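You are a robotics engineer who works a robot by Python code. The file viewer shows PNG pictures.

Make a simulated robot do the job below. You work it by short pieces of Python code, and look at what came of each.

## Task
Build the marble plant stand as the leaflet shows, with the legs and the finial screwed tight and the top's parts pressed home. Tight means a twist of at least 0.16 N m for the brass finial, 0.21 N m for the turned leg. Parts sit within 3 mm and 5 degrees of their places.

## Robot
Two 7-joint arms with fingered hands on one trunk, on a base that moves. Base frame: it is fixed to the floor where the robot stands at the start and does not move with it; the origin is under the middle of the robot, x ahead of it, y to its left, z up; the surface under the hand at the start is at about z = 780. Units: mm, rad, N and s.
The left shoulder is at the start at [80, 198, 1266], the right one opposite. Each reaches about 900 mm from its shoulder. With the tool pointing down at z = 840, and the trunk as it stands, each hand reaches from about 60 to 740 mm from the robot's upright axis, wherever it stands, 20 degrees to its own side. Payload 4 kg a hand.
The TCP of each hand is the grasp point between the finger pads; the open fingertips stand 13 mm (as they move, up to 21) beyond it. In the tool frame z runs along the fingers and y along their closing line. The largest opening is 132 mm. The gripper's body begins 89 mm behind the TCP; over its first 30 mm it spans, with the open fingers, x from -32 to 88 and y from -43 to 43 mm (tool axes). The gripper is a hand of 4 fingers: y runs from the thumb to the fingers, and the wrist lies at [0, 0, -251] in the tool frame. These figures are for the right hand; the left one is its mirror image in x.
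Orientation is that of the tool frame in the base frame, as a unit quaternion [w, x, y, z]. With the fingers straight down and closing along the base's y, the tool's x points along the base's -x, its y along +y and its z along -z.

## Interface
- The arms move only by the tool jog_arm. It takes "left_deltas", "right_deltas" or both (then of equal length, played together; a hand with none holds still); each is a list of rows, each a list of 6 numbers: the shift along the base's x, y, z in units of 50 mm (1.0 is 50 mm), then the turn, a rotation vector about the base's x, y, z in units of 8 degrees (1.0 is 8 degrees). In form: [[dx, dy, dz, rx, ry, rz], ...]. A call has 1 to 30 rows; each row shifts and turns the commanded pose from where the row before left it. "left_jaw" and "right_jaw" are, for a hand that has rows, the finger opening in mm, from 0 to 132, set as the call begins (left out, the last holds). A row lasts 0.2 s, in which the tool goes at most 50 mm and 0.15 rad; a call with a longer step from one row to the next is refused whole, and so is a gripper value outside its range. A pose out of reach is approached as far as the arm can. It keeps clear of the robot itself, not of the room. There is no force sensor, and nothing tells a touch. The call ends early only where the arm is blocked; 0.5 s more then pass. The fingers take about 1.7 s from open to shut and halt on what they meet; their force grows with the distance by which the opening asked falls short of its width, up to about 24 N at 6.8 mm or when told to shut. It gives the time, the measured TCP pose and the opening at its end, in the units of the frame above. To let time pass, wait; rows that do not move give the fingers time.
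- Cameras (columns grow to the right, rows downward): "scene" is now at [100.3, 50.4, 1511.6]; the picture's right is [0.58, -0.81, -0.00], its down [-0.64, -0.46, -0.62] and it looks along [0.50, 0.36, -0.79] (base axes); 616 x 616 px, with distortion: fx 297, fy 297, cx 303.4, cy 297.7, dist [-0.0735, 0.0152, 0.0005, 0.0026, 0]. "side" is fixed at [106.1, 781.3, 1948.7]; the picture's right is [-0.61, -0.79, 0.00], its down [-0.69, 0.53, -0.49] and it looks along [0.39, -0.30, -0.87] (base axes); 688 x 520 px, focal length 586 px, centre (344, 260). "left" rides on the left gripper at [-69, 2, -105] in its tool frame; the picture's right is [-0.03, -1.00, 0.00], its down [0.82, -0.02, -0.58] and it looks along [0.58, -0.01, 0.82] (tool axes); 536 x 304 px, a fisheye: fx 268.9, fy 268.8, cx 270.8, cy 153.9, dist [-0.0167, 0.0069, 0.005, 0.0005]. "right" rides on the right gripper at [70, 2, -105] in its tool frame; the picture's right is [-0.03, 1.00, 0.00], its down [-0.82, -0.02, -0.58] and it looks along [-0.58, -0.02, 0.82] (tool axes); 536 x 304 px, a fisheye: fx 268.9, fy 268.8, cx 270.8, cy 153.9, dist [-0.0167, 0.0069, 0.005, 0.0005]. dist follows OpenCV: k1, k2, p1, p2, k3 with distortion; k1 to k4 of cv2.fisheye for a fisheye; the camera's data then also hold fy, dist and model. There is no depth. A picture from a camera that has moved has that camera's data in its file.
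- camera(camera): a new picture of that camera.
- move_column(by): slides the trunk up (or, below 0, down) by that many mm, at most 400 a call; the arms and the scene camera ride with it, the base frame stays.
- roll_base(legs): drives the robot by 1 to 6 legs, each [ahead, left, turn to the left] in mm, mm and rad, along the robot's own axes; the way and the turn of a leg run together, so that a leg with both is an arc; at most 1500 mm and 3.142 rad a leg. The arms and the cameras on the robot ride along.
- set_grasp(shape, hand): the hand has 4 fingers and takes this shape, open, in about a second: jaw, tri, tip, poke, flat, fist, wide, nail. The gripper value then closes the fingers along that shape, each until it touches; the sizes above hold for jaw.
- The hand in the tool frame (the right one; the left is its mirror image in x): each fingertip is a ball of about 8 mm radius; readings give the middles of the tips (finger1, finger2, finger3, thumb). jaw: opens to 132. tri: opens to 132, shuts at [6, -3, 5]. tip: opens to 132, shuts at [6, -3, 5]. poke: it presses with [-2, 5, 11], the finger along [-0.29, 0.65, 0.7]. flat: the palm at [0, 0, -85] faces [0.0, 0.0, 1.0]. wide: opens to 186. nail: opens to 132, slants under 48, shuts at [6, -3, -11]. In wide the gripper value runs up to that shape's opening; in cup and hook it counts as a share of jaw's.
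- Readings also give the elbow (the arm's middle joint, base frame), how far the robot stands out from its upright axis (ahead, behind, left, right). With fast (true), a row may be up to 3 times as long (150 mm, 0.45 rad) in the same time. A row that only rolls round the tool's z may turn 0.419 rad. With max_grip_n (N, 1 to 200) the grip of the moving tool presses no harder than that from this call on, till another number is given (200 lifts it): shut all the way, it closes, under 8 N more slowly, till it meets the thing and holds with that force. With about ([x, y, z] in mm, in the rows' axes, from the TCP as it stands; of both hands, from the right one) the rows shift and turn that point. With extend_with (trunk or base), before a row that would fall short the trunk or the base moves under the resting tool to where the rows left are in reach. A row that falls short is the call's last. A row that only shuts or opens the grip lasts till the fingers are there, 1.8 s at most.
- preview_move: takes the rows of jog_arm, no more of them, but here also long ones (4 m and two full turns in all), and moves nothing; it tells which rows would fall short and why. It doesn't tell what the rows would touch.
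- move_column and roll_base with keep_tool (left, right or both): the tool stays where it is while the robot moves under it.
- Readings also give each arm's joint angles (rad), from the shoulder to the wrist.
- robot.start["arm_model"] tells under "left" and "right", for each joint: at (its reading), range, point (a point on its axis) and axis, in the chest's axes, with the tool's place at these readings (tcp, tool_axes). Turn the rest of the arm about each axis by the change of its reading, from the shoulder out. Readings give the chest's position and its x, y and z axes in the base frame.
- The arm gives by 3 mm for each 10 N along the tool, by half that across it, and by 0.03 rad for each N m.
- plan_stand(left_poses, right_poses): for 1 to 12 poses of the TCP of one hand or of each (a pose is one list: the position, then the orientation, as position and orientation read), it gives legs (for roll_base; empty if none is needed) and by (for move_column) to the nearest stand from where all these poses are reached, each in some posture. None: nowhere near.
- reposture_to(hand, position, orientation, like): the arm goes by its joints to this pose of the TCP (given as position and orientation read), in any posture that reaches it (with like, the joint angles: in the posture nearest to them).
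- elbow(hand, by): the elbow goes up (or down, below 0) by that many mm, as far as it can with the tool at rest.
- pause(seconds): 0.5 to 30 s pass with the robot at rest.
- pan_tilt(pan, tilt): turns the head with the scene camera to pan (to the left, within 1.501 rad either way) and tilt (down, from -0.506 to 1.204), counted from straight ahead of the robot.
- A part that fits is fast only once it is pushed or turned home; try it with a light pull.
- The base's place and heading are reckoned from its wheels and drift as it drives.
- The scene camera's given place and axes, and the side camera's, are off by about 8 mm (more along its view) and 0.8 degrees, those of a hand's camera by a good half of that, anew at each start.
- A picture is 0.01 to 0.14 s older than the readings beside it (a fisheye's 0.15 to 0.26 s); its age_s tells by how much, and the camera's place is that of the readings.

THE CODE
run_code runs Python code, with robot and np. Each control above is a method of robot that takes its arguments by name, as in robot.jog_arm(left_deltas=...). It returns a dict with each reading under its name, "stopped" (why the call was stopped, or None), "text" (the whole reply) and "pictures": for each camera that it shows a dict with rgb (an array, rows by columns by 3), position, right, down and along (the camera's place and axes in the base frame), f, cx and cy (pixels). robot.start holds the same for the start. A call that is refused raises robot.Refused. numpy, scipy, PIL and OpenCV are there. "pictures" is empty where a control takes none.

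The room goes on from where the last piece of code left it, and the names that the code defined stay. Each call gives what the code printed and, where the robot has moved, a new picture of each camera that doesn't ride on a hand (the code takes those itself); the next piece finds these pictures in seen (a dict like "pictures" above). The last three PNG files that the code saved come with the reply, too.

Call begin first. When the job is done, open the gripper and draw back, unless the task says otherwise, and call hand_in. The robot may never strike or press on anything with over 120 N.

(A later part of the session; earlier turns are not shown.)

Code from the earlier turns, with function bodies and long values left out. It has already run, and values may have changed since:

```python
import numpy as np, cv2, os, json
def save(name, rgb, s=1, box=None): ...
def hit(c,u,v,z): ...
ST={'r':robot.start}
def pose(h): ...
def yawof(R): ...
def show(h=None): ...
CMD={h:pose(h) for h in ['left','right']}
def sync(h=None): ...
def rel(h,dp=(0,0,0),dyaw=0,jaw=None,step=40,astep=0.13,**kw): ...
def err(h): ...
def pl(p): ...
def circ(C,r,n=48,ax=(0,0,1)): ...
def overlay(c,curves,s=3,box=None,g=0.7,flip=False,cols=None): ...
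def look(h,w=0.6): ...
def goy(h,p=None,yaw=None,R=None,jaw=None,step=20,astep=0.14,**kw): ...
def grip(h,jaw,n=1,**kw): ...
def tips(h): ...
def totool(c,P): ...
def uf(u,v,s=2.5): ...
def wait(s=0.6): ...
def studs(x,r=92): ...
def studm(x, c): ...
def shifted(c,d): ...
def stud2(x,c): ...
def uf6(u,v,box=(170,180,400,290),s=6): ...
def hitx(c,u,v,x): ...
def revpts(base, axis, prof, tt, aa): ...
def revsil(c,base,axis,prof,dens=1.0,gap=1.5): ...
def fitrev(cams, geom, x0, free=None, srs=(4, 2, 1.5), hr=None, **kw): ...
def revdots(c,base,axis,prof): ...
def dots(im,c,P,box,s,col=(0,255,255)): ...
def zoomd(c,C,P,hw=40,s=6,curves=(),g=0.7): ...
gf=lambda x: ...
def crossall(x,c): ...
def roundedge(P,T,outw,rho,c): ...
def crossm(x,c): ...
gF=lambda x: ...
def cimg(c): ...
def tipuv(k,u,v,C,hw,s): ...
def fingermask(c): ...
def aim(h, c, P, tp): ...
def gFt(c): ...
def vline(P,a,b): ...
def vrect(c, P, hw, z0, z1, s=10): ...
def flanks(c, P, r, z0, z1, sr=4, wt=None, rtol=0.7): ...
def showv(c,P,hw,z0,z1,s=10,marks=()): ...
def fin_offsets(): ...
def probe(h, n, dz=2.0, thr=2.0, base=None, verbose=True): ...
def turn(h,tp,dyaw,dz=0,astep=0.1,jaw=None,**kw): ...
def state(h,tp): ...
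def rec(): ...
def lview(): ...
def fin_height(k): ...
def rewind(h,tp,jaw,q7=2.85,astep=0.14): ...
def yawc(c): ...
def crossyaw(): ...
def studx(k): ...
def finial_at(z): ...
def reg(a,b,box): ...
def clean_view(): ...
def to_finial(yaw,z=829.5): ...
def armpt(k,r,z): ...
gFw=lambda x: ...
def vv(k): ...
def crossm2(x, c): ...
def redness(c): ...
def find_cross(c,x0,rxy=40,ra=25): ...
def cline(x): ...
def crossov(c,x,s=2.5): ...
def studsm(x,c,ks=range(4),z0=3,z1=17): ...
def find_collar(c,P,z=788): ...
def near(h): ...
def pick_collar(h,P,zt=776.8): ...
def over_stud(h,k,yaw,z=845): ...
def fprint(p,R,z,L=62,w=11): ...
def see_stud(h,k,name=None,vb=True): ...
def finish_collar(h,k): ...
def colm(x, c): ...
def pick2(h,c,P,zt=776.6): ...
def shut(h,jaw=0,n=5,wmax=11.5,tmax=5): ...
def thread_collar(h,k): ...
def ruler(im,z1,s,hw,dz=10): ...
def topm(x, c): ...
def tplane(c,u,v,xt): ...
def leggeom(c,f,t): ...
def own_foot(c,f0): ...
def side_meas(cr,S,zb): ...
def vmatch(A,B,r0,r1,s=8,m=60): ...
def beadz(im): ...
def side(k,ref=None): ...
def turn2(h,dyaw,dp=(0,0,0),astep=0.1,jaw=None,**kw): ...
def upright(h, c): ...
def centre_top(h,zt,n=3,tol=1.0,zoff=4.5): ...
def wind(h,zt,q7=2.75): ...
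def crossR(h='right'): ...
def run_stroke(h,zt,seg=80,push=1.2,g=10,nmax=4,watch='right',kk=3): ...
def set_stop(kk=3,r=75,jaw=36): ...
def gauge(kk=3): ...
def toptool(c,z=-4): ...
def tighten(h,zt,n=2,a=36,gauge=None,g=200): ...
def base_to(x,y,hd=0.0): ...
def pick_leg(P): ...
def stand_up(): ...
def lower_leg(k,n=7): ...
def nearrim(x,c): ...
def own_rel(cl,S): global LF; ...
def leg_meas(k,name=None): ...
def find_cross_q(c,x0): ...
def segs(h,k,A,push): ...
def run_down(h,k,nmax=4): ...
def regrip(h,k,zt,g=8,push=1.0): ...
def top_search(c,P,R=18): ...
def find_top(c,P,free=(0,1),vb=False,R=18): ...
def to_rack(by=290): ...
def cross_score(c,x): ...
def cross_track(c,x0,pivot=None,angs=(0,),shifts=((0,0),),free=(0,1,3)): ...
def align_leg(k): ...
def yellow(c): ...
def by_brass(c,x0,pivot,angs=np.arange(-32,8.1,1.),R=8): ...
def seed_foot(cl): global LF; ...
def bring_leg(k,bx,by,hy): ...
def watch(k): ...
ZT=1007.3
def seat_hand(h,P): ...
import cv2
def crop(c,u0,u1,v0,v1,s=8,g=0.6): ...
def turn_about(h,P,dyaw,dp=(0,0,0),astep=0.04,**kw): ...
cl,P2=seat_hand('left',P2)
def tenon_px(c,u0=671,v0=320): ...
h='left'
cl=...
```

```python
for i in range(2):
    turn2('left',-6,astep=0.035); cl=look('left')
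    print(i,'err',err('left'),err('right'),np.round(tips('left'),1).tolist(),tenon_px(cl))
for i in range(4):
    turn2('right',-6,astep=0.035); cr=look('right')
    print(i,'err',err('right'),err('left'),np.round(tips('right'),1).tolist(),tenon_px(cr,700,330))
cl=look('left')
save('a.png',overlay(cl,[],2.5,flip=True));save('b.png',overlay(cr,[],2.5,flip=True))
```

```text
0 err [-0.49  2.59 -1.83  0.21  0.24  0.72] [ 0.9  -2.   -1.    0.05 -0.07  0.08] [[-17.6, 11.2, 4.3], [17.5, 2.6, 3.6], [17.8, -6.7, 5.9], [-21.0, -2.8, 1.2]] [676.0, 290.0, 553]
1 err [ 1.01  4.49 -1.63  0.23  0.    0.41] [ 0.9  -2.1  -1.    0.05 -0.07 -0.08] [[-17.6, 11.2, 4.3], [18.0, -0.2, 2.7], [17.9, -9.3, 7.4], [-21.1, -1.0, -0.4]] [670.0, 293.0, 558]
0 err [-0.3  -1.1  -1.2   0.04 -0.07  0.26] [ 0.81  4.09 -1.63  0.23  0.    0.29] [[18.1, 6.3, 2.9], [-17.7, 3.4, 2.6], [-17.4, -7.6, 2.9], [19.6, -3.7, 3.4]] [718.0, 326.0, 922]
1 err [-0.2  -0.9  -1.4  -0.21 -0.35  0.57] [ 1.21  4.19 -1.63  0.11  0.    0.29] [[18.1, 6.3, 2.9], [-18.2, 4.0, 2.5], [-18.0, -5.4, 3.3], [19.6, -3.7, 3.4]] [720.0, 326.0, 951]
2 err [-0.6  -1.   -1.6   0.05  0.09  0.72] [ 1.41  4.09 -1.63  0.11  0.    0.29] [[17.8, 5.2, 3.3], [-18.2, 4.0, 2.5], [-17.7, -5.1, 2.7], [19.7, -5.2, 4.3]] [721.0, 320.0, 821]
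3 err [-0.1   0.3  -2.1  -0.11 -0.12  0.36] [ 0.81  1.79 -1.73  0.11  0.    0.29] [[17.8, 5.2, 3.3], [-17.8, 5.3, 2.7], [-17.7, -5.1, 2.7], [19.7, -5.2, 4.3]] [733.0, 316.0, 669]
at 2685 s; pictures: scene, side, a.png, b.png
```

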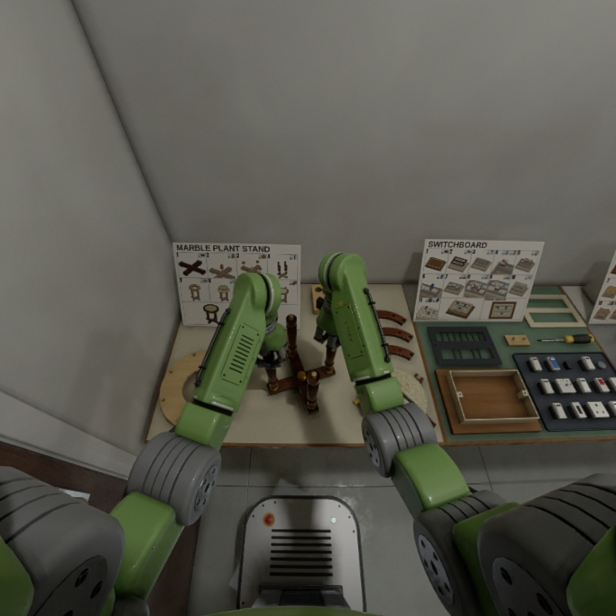

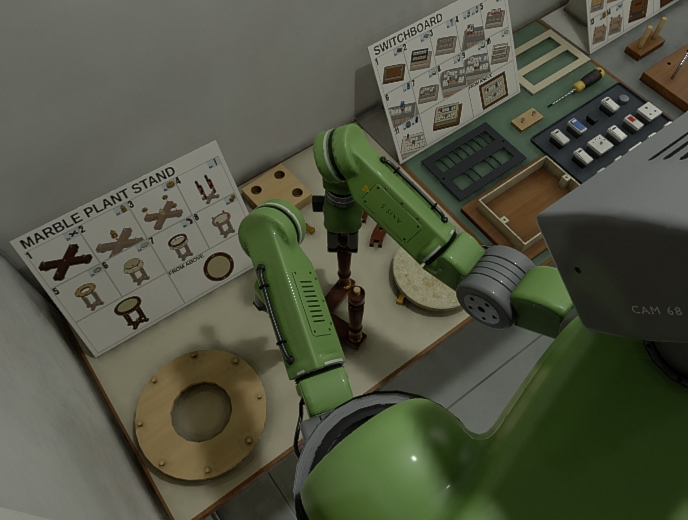

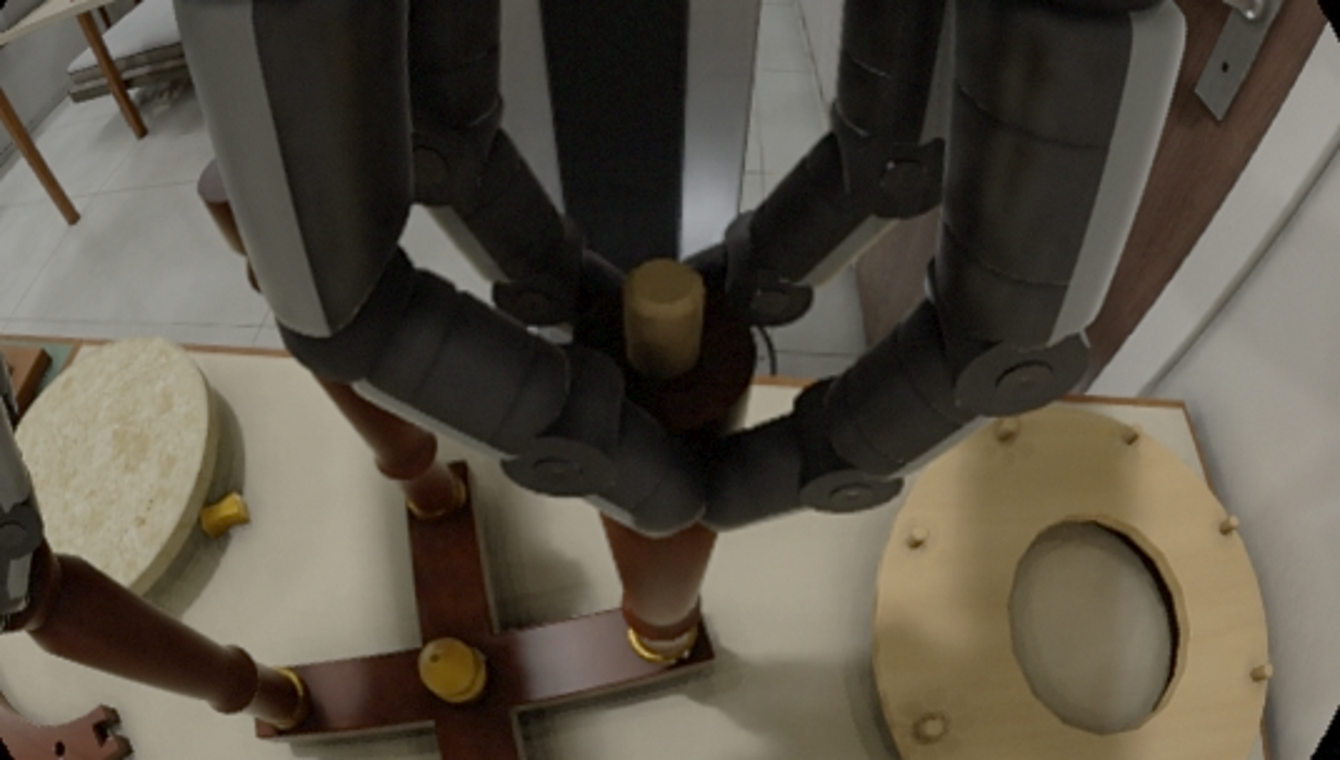

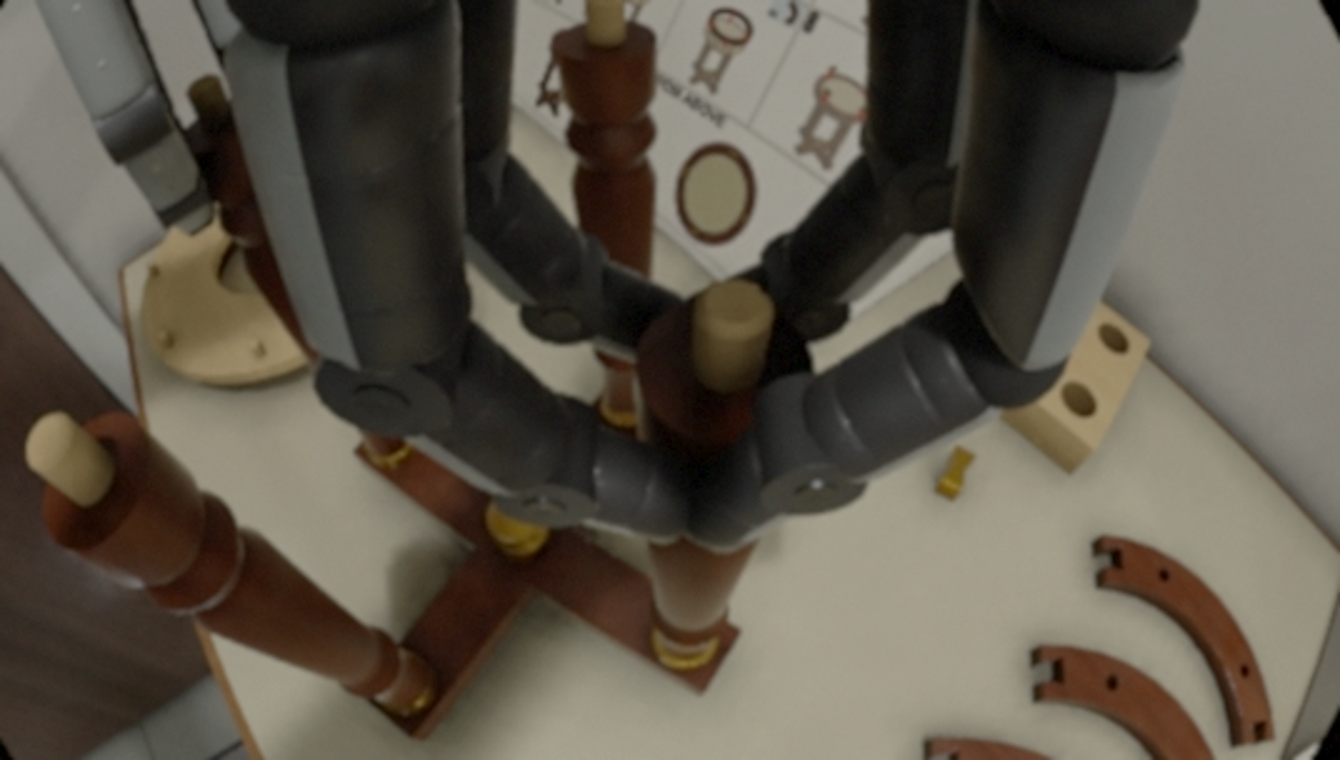

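```python
def tenon_off(c,h):
    t=tenon_px(c,{'left':671,'right':705}[h],320); u0={'left':669,'right':695}[h]
    return None if t is None else -(t[0]-u0)/5.9*(1 if h=='right' else -1)
def twist(h,n,da=-5,gain=0.5,lim=1.8):
    o='left' if h=='right' else 'right'; c=look(h)
    for i in range(n):
        y=tenon_off(c,h); s=float(np.clip(gain*y,-lim,lim)); dp=CMD[h][1][:,1]*s; dp[2]=0
        turn2(h,da,dp,astep=0.03); c=look(h)
        print('yaw %.0f lag %.2f other %.2f off %.1f'%(yawof(pose(h)[1]),err(h)[5],err(o)[5],tenon_off(c,h)),err(h)[:3],err(o)[:3])
    return c
print(tenon_off(cr,'right'),tenon_off(cl,'left'))
cr=twist('right',4); cl=look('left'); print(tenon_off(cl,'left'))
save('a.png',overlay(cl,[],2.5,flip=True));save('b.png',overlay(cr,[],2.5,flip=True))
```

```text
-6.440677966101695 0.5084745762711864
yaw 48 lag 0.59 other 0.29 off -6.3 [-0.02  0.51 -1.1 ] [ 1.21  1.49 -1.33]
yaw 43 lag 0.87 other 0.18 off -5.9 [ 0.07  0.94 -1.6 ] [ 1.01  1.99 -1.73]
yaw 38 lag 0.86 other 0.18 off -6.1 [-0.24  1.78 -1.  ] [ 0.91  1.59 -1.73]
yaw 33 lag 0.79 other 0.18 off -6.8 [-1.82  2.72 -2.4 ] [ 1.01  1.29 -1.03]
-3.389830508474576
at 2692 s; pictures: scene, side, a.png, b.png
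```

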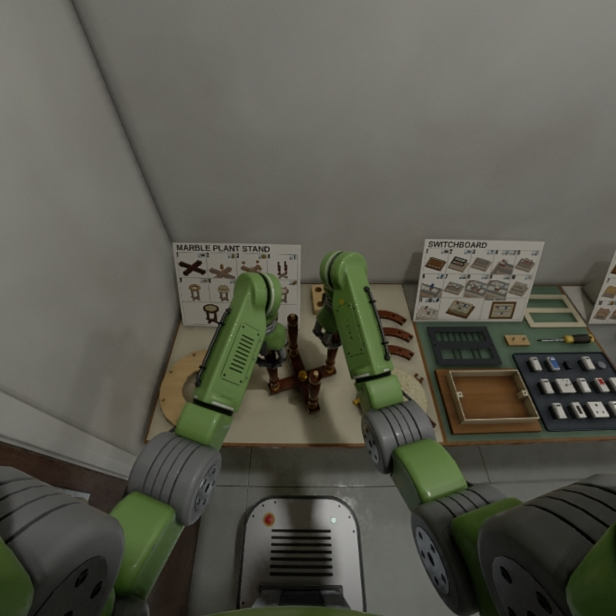

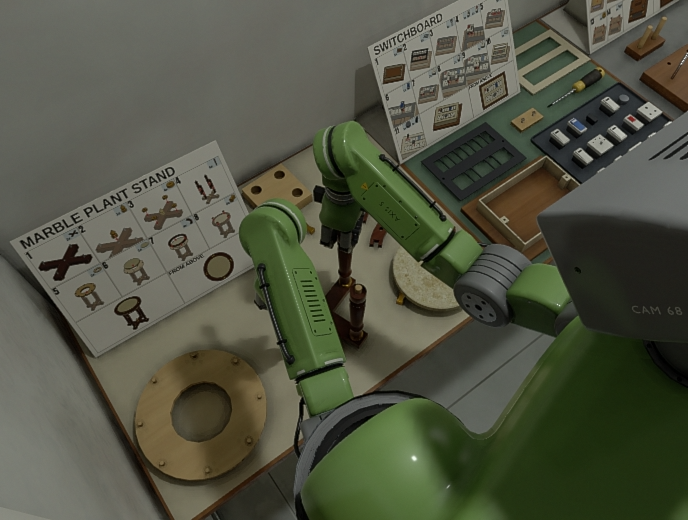

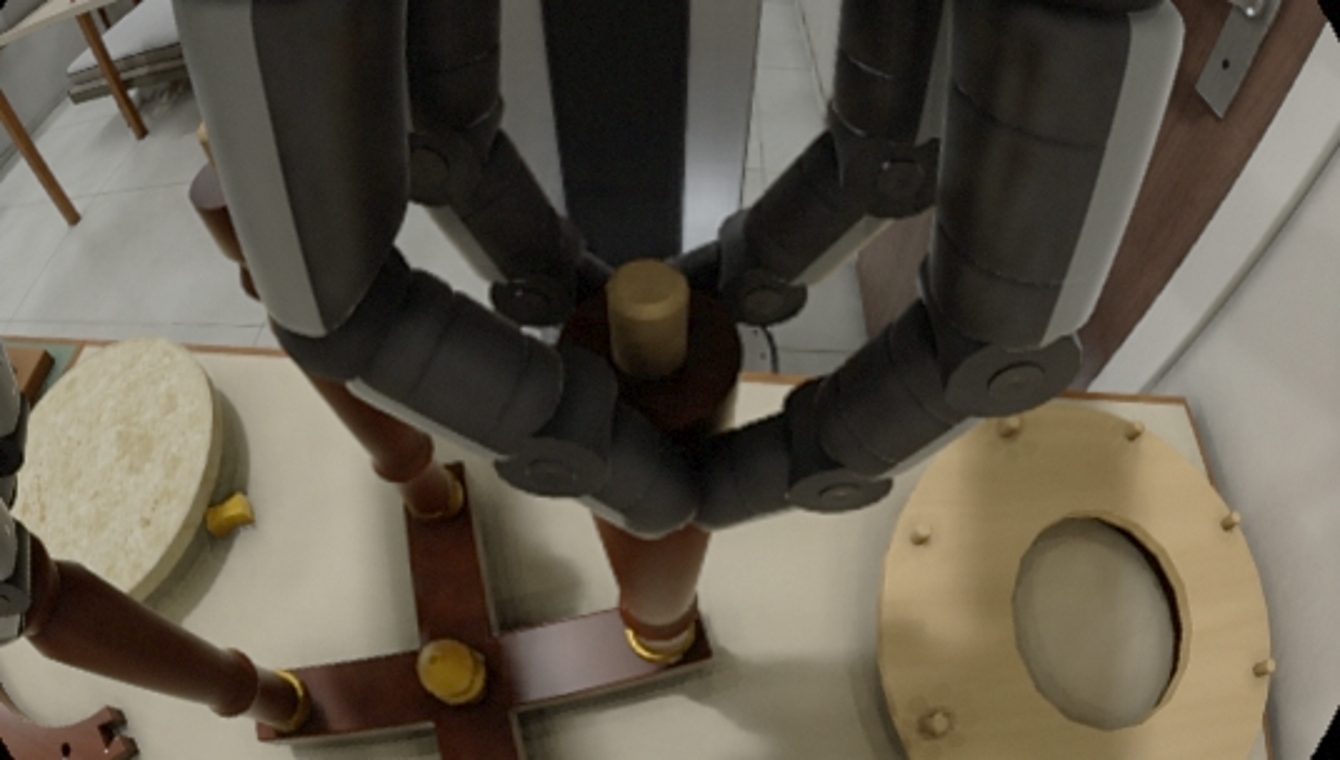

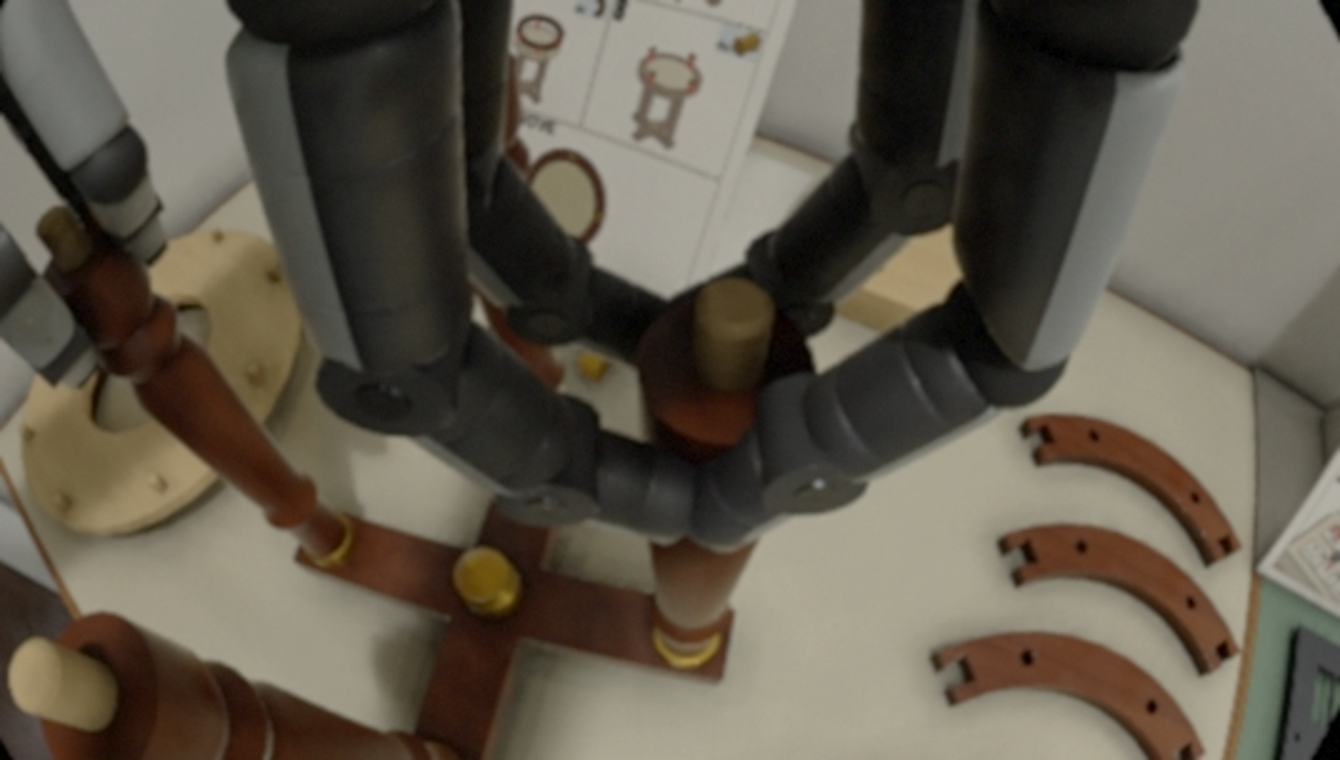

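```python
u=CMD['left'][1][:,1].copy(); u[2]=0
rel('left',-u*3,step=1); wait(0.3); print(err('left'),err('right'))
for j in (8,16,26,40):
    grip('left',j); wait(0.3)
cl=look('left'); print(tenon_off(cl,'left'),err('left'),err('right'),np.round(tips('left'),1).tolist())
save('a.png',overlay(cl,[],2.5,flip=True))
```

```text
[-0.49  1.08 -1.03  0.   -0.23  0.18] [-2.22  1.12 -0.8  -0.09  0.07  0.68]
-2.0338983050847457 [-0.69  1.58 -0.83  0.11  0.12 -0.17] [-0.72 -0.18 -1.2  -0.02 -0.15  0.1 ] [[-17.9, 28.6, 5.8], [18.6, 28.0, 5.2], [18.3, -28.1, 4.7], [-18.9, -27.5, 5.9]]
at 2702 s; pictures: scene, side, a.png
```

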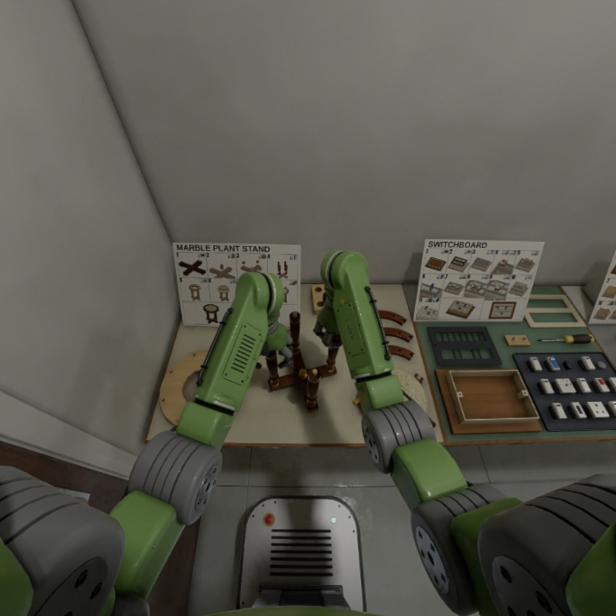

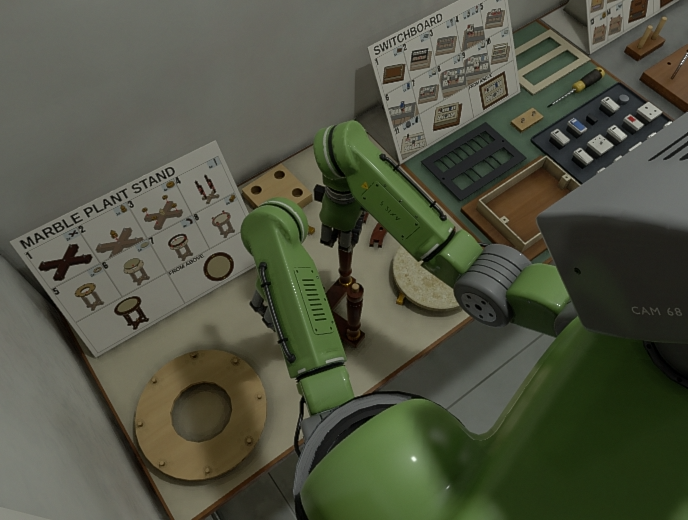

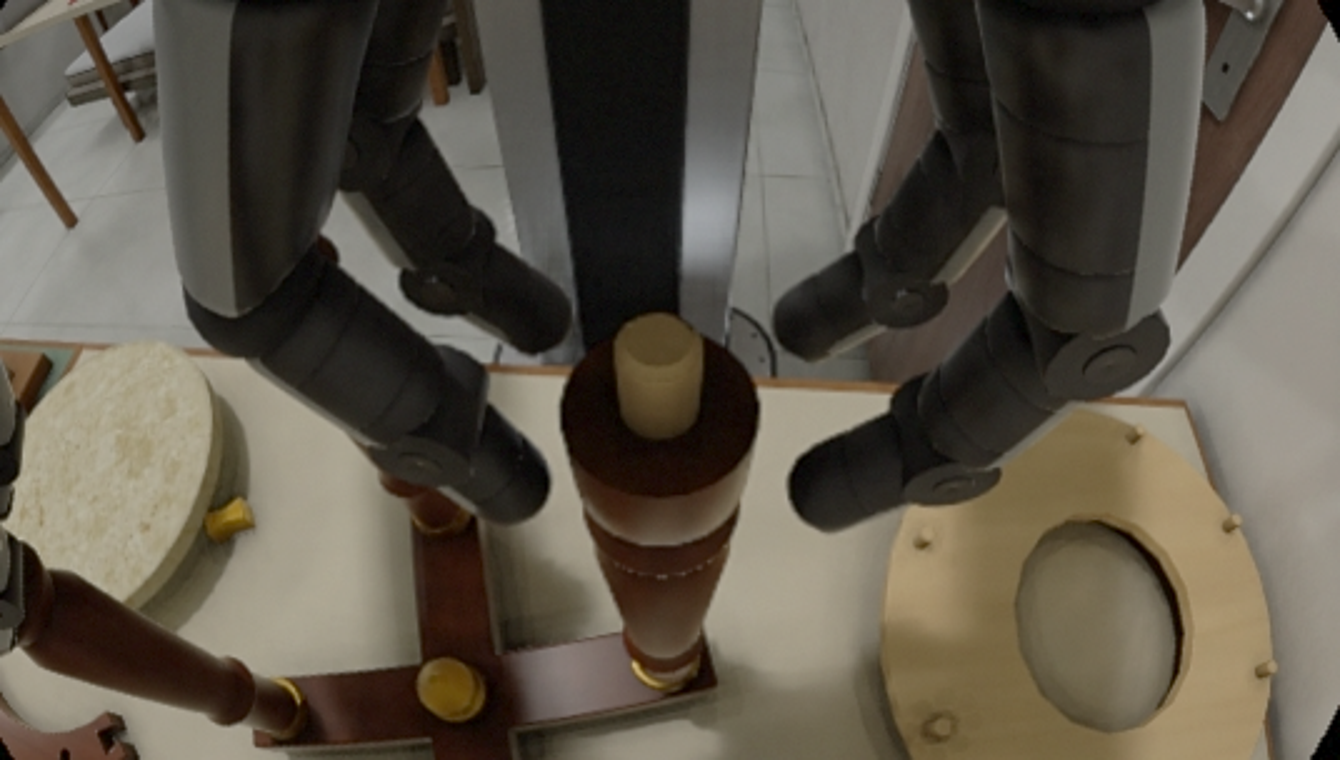

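```python
h='left'
P2=find_top(cl,hit(cl,*uf(660,413),ZT),vb=True); d=P2-cl['kp']; print(d)
rel(h,[d[0],d[1],0],step=3)
turn2(h,103-yawof(CMD[h][1]),astep=0.1); wait(0.3)
cl,P2=centre_top(h,ZT,zoff=5); print(P2,totool(cl,P2),err(h))
save('a.png',overlay(cl,[circ(P2,15)],2.5,flip=True))
```

```text
search [ 519.99  603.44 1007.3 ] score 1.99 fit [ 519.67  603.95 1007.3 ]
[12.34 -0.88  6.34]
[ 520.41  602.56 1007.3 ] [-1.65  1.99 -5.18] [ 1.14  1.48 -1.84 -0.02  0.16 -0.18]
at 2711 s; pictures: scene, side, a.png
```

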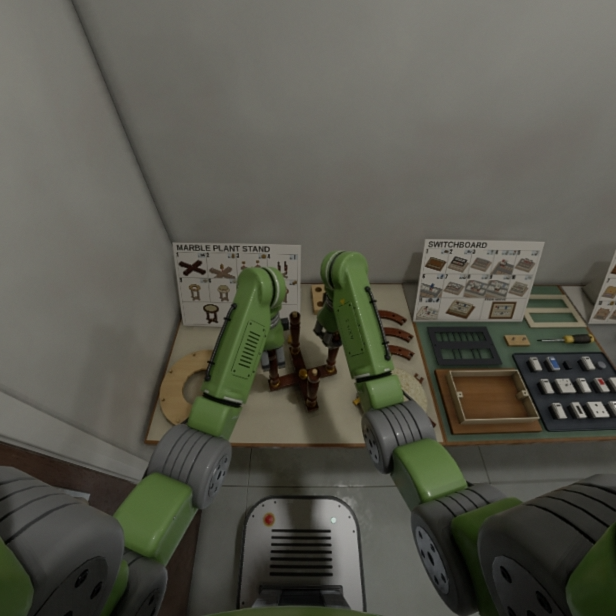

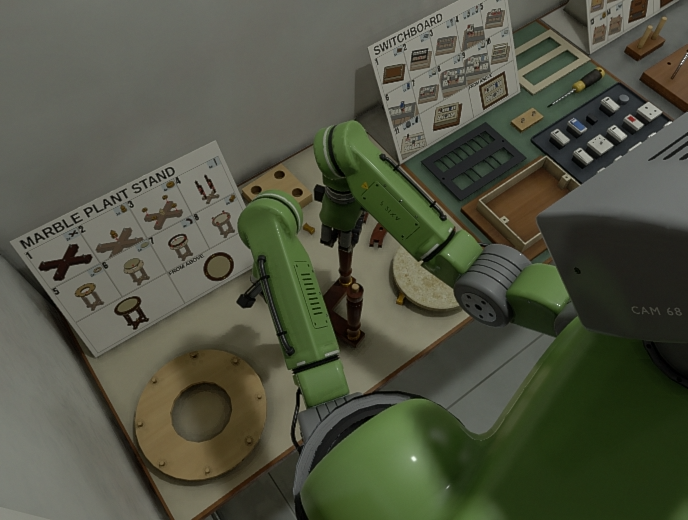

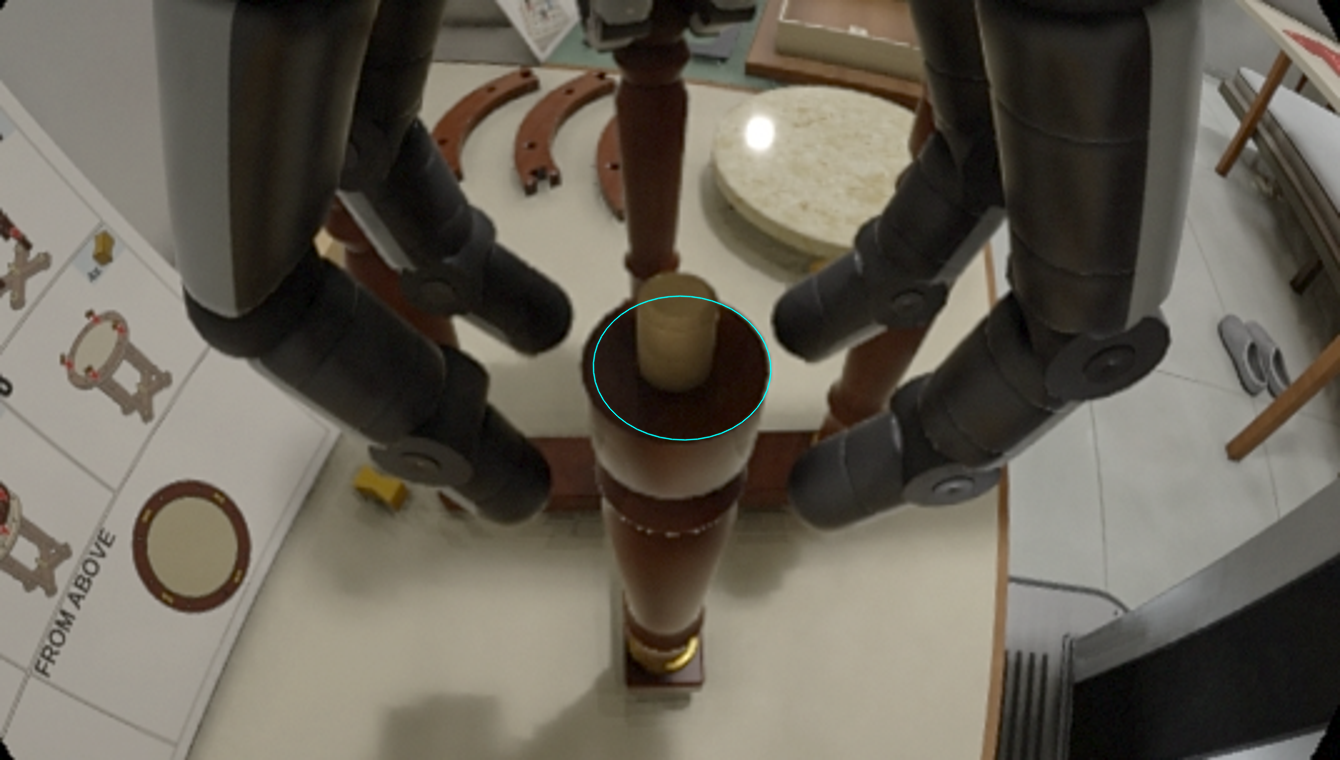

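```python
grip('left',0,max_grip_n=12); wait(2.0); print(ST['r']['left_width'],err('left'),err('right'))
for j in (9,14,20,28):
    grip('right',j); wait(0.4); cr=look('right')
    print(j,tenon_off(cr,'right'),err('right'),err('left'),np.round(tips('right'),1).tolist())
    if tenon_off(cr,'right')<-11: break
save('a.png',overlay(cr,[],2.5,flip=True))
```

```text
6.0 [ 1.14  0.88 -1.94 -0.04  0.32 -0.18] [-0.32 -0.68 -1.2  -0.02 -0.15  0.1 ]
9 -12.033898305084746 [-1.12  3.52 -1.1   0.13  0.13  0.21] [ 2.04 -0.12  0.06 -0.2   0.3  -0.18] [[18.3, 13.7, 5.0], [-17.8, 11.4, 5.5], [-18.5, -10.9, 4.2], [19.7, -13.0, 5.0]]
at 2717 s; pictures: scene, side, a.png
```

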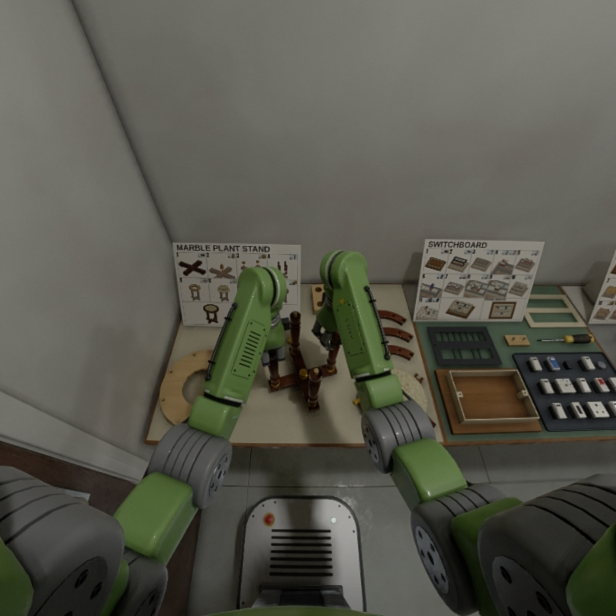

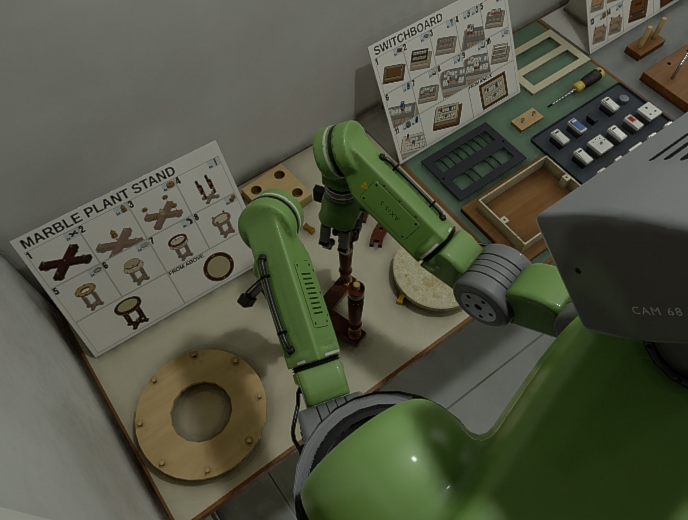

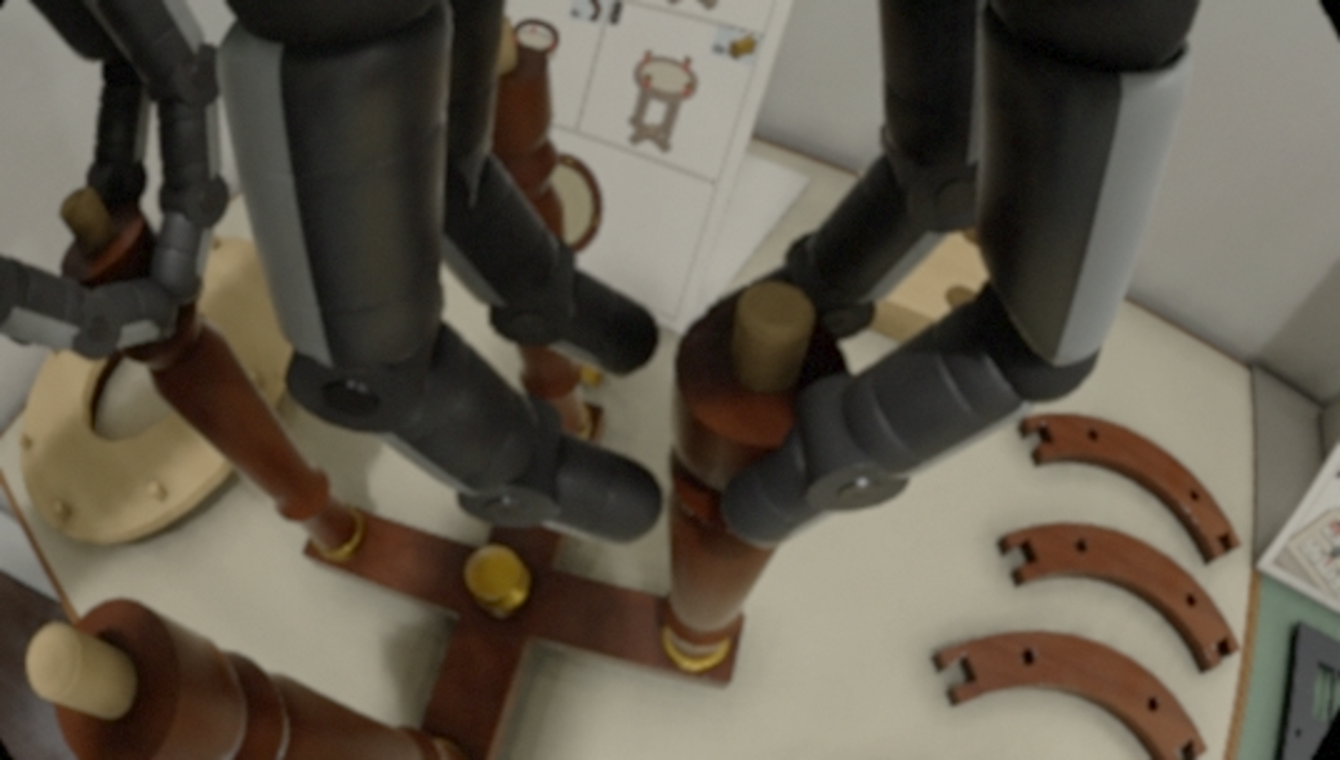

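```python
for i in range(3):
    Pc=CMD['right'][0]+CMD['right'][1]@np.array([0,-12,0])
    turn_about('right',Pc,-5,astep=0.03); cr=look('right')
    print(tenon_px(cr,740,320),err('right'),err('left'),np.round(tips('right')[2:],1).tolist())
cl=look('left')
save('a.png',overlay(cr,[],2.5,flip=True));save('b.png',overlay(cl,[],2.5,flip=True))
```

```text
[770.0, 313.0, 522] [ 0.47  1.3  -0.3   0.3  -0.07  0.34] [ 1.24 -0.52 -2.14 -0.34  0.12 -0.34] [[-17.7, -10.9, 5.2], [17.6, -14.3, 6.3]]
[749.0, 284.0, 699] [ 1.72 -1.53 -0.4  -0.05 -0.14 -0.05] [ 1.14  1.28 -2.24 -0.04  0.32 -0.18] [[-18.1, -18.3, 4.0], [18.9, -7.8, 3.6]]
[744.0, 292.0, 824] [ 0.63 -0.48  1.    0.01  0.12  0.19] [ 0.94  1.08 -2.14 -0.04  0.32 -0.18] [[-18.4, -20.6, 5.1], [19.3, -8.8, 4.5]]
at 2723 s; pictures: scene, side, a.png, b.png
```

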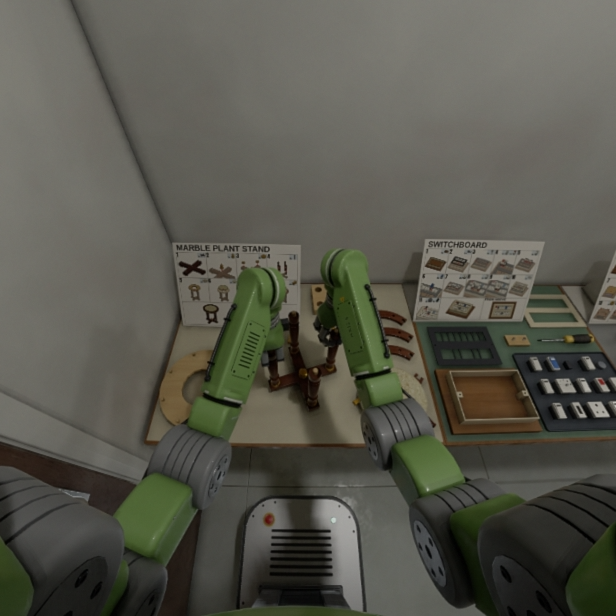

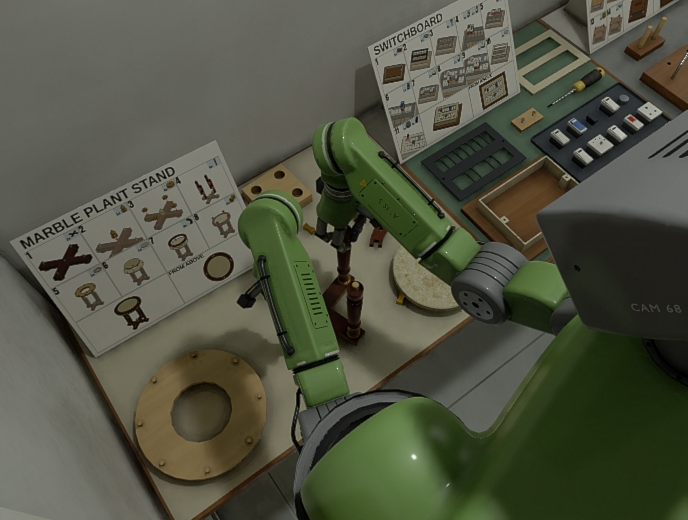

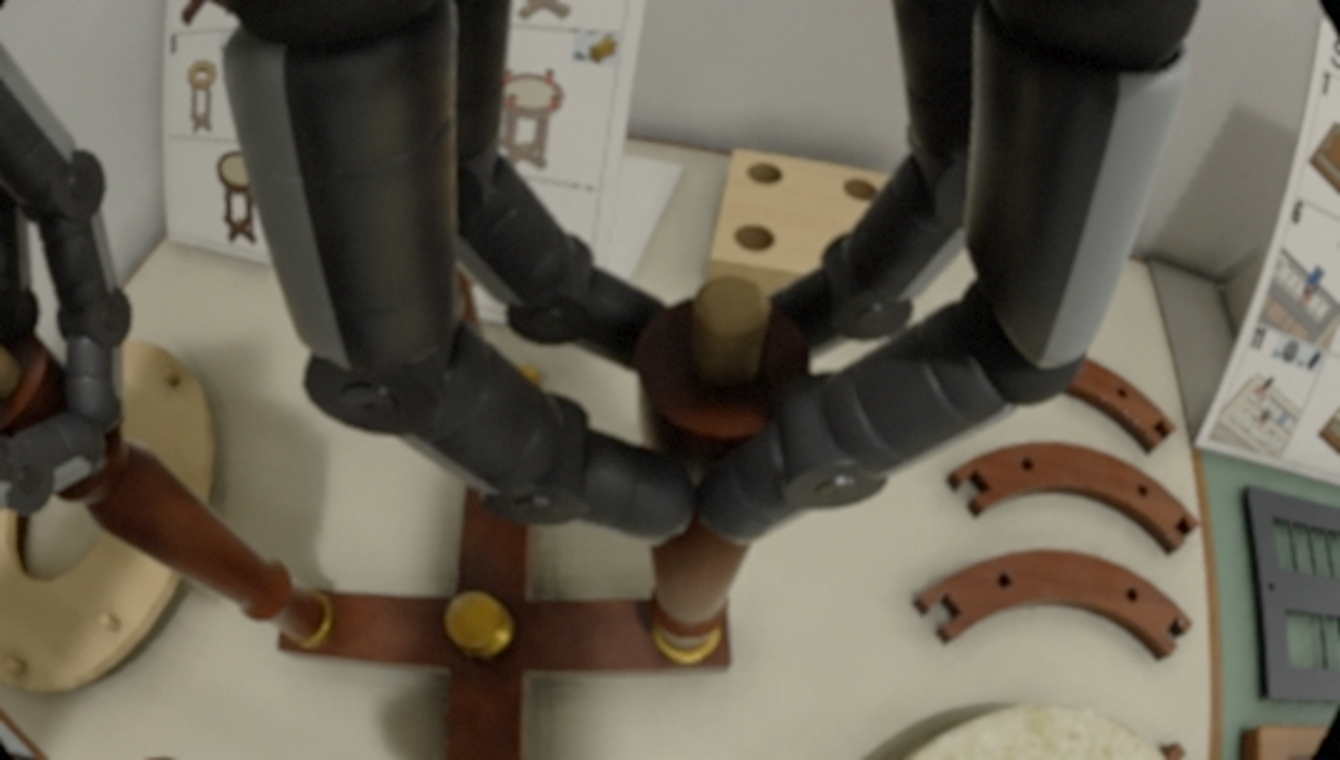

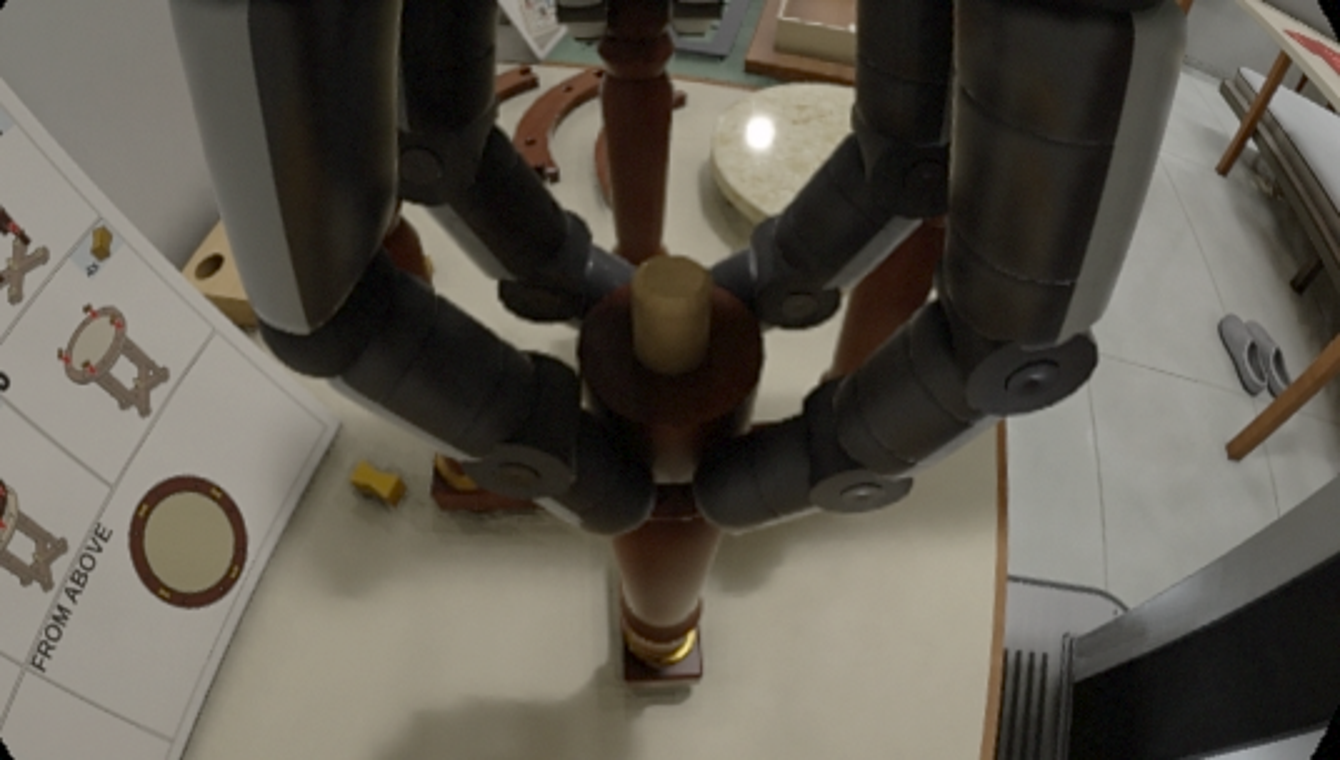

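```python
for j in (20,30,44):
    grip('right',j); wait(0.3)
cr=look('right'); print(tenon_px(cr,720,320),err('right'),err('left'),np.round(tips('right'),1).tolist())
save('a.png',overlay(cr,[],2.5,flip=True))
assert abs(tenon_px(cr,720,320)[0]-710)<45
for j in (14,26,42):
    grip('left',j); wait(0.3)
cl=look('left'); print(tenon_px(cl),err('left'),np.round(tips('left'),1).tolist())
save('b.png',overlay(cl,[],2.5,flip=True))
```

```text
[749.0, 301.0, 1063] [ 1.43 -1.18  0.2   0.01  0.12  0.19] [ 0.94  1.08 -1.84 -0.04  0.32 -0.18] [[17.1, 30.2, 6.0], [-17.7, 29.8, 4.8], [-18.2, -29.7, 5.6], [18.6, -30.1, 6.2]]
[659.0, 309.0, 772] [ 1.14  1.88 -2.24 -0.02  0.16 -0.18] [[-18.4, 29.3, 6.0], [17.4, 28.5, 5.3], [17.8, -28.1, 5.2], [-17.6, -29.4, 5.0]]
at 2734 s; pictures: scene, side, a.png, b.png
```

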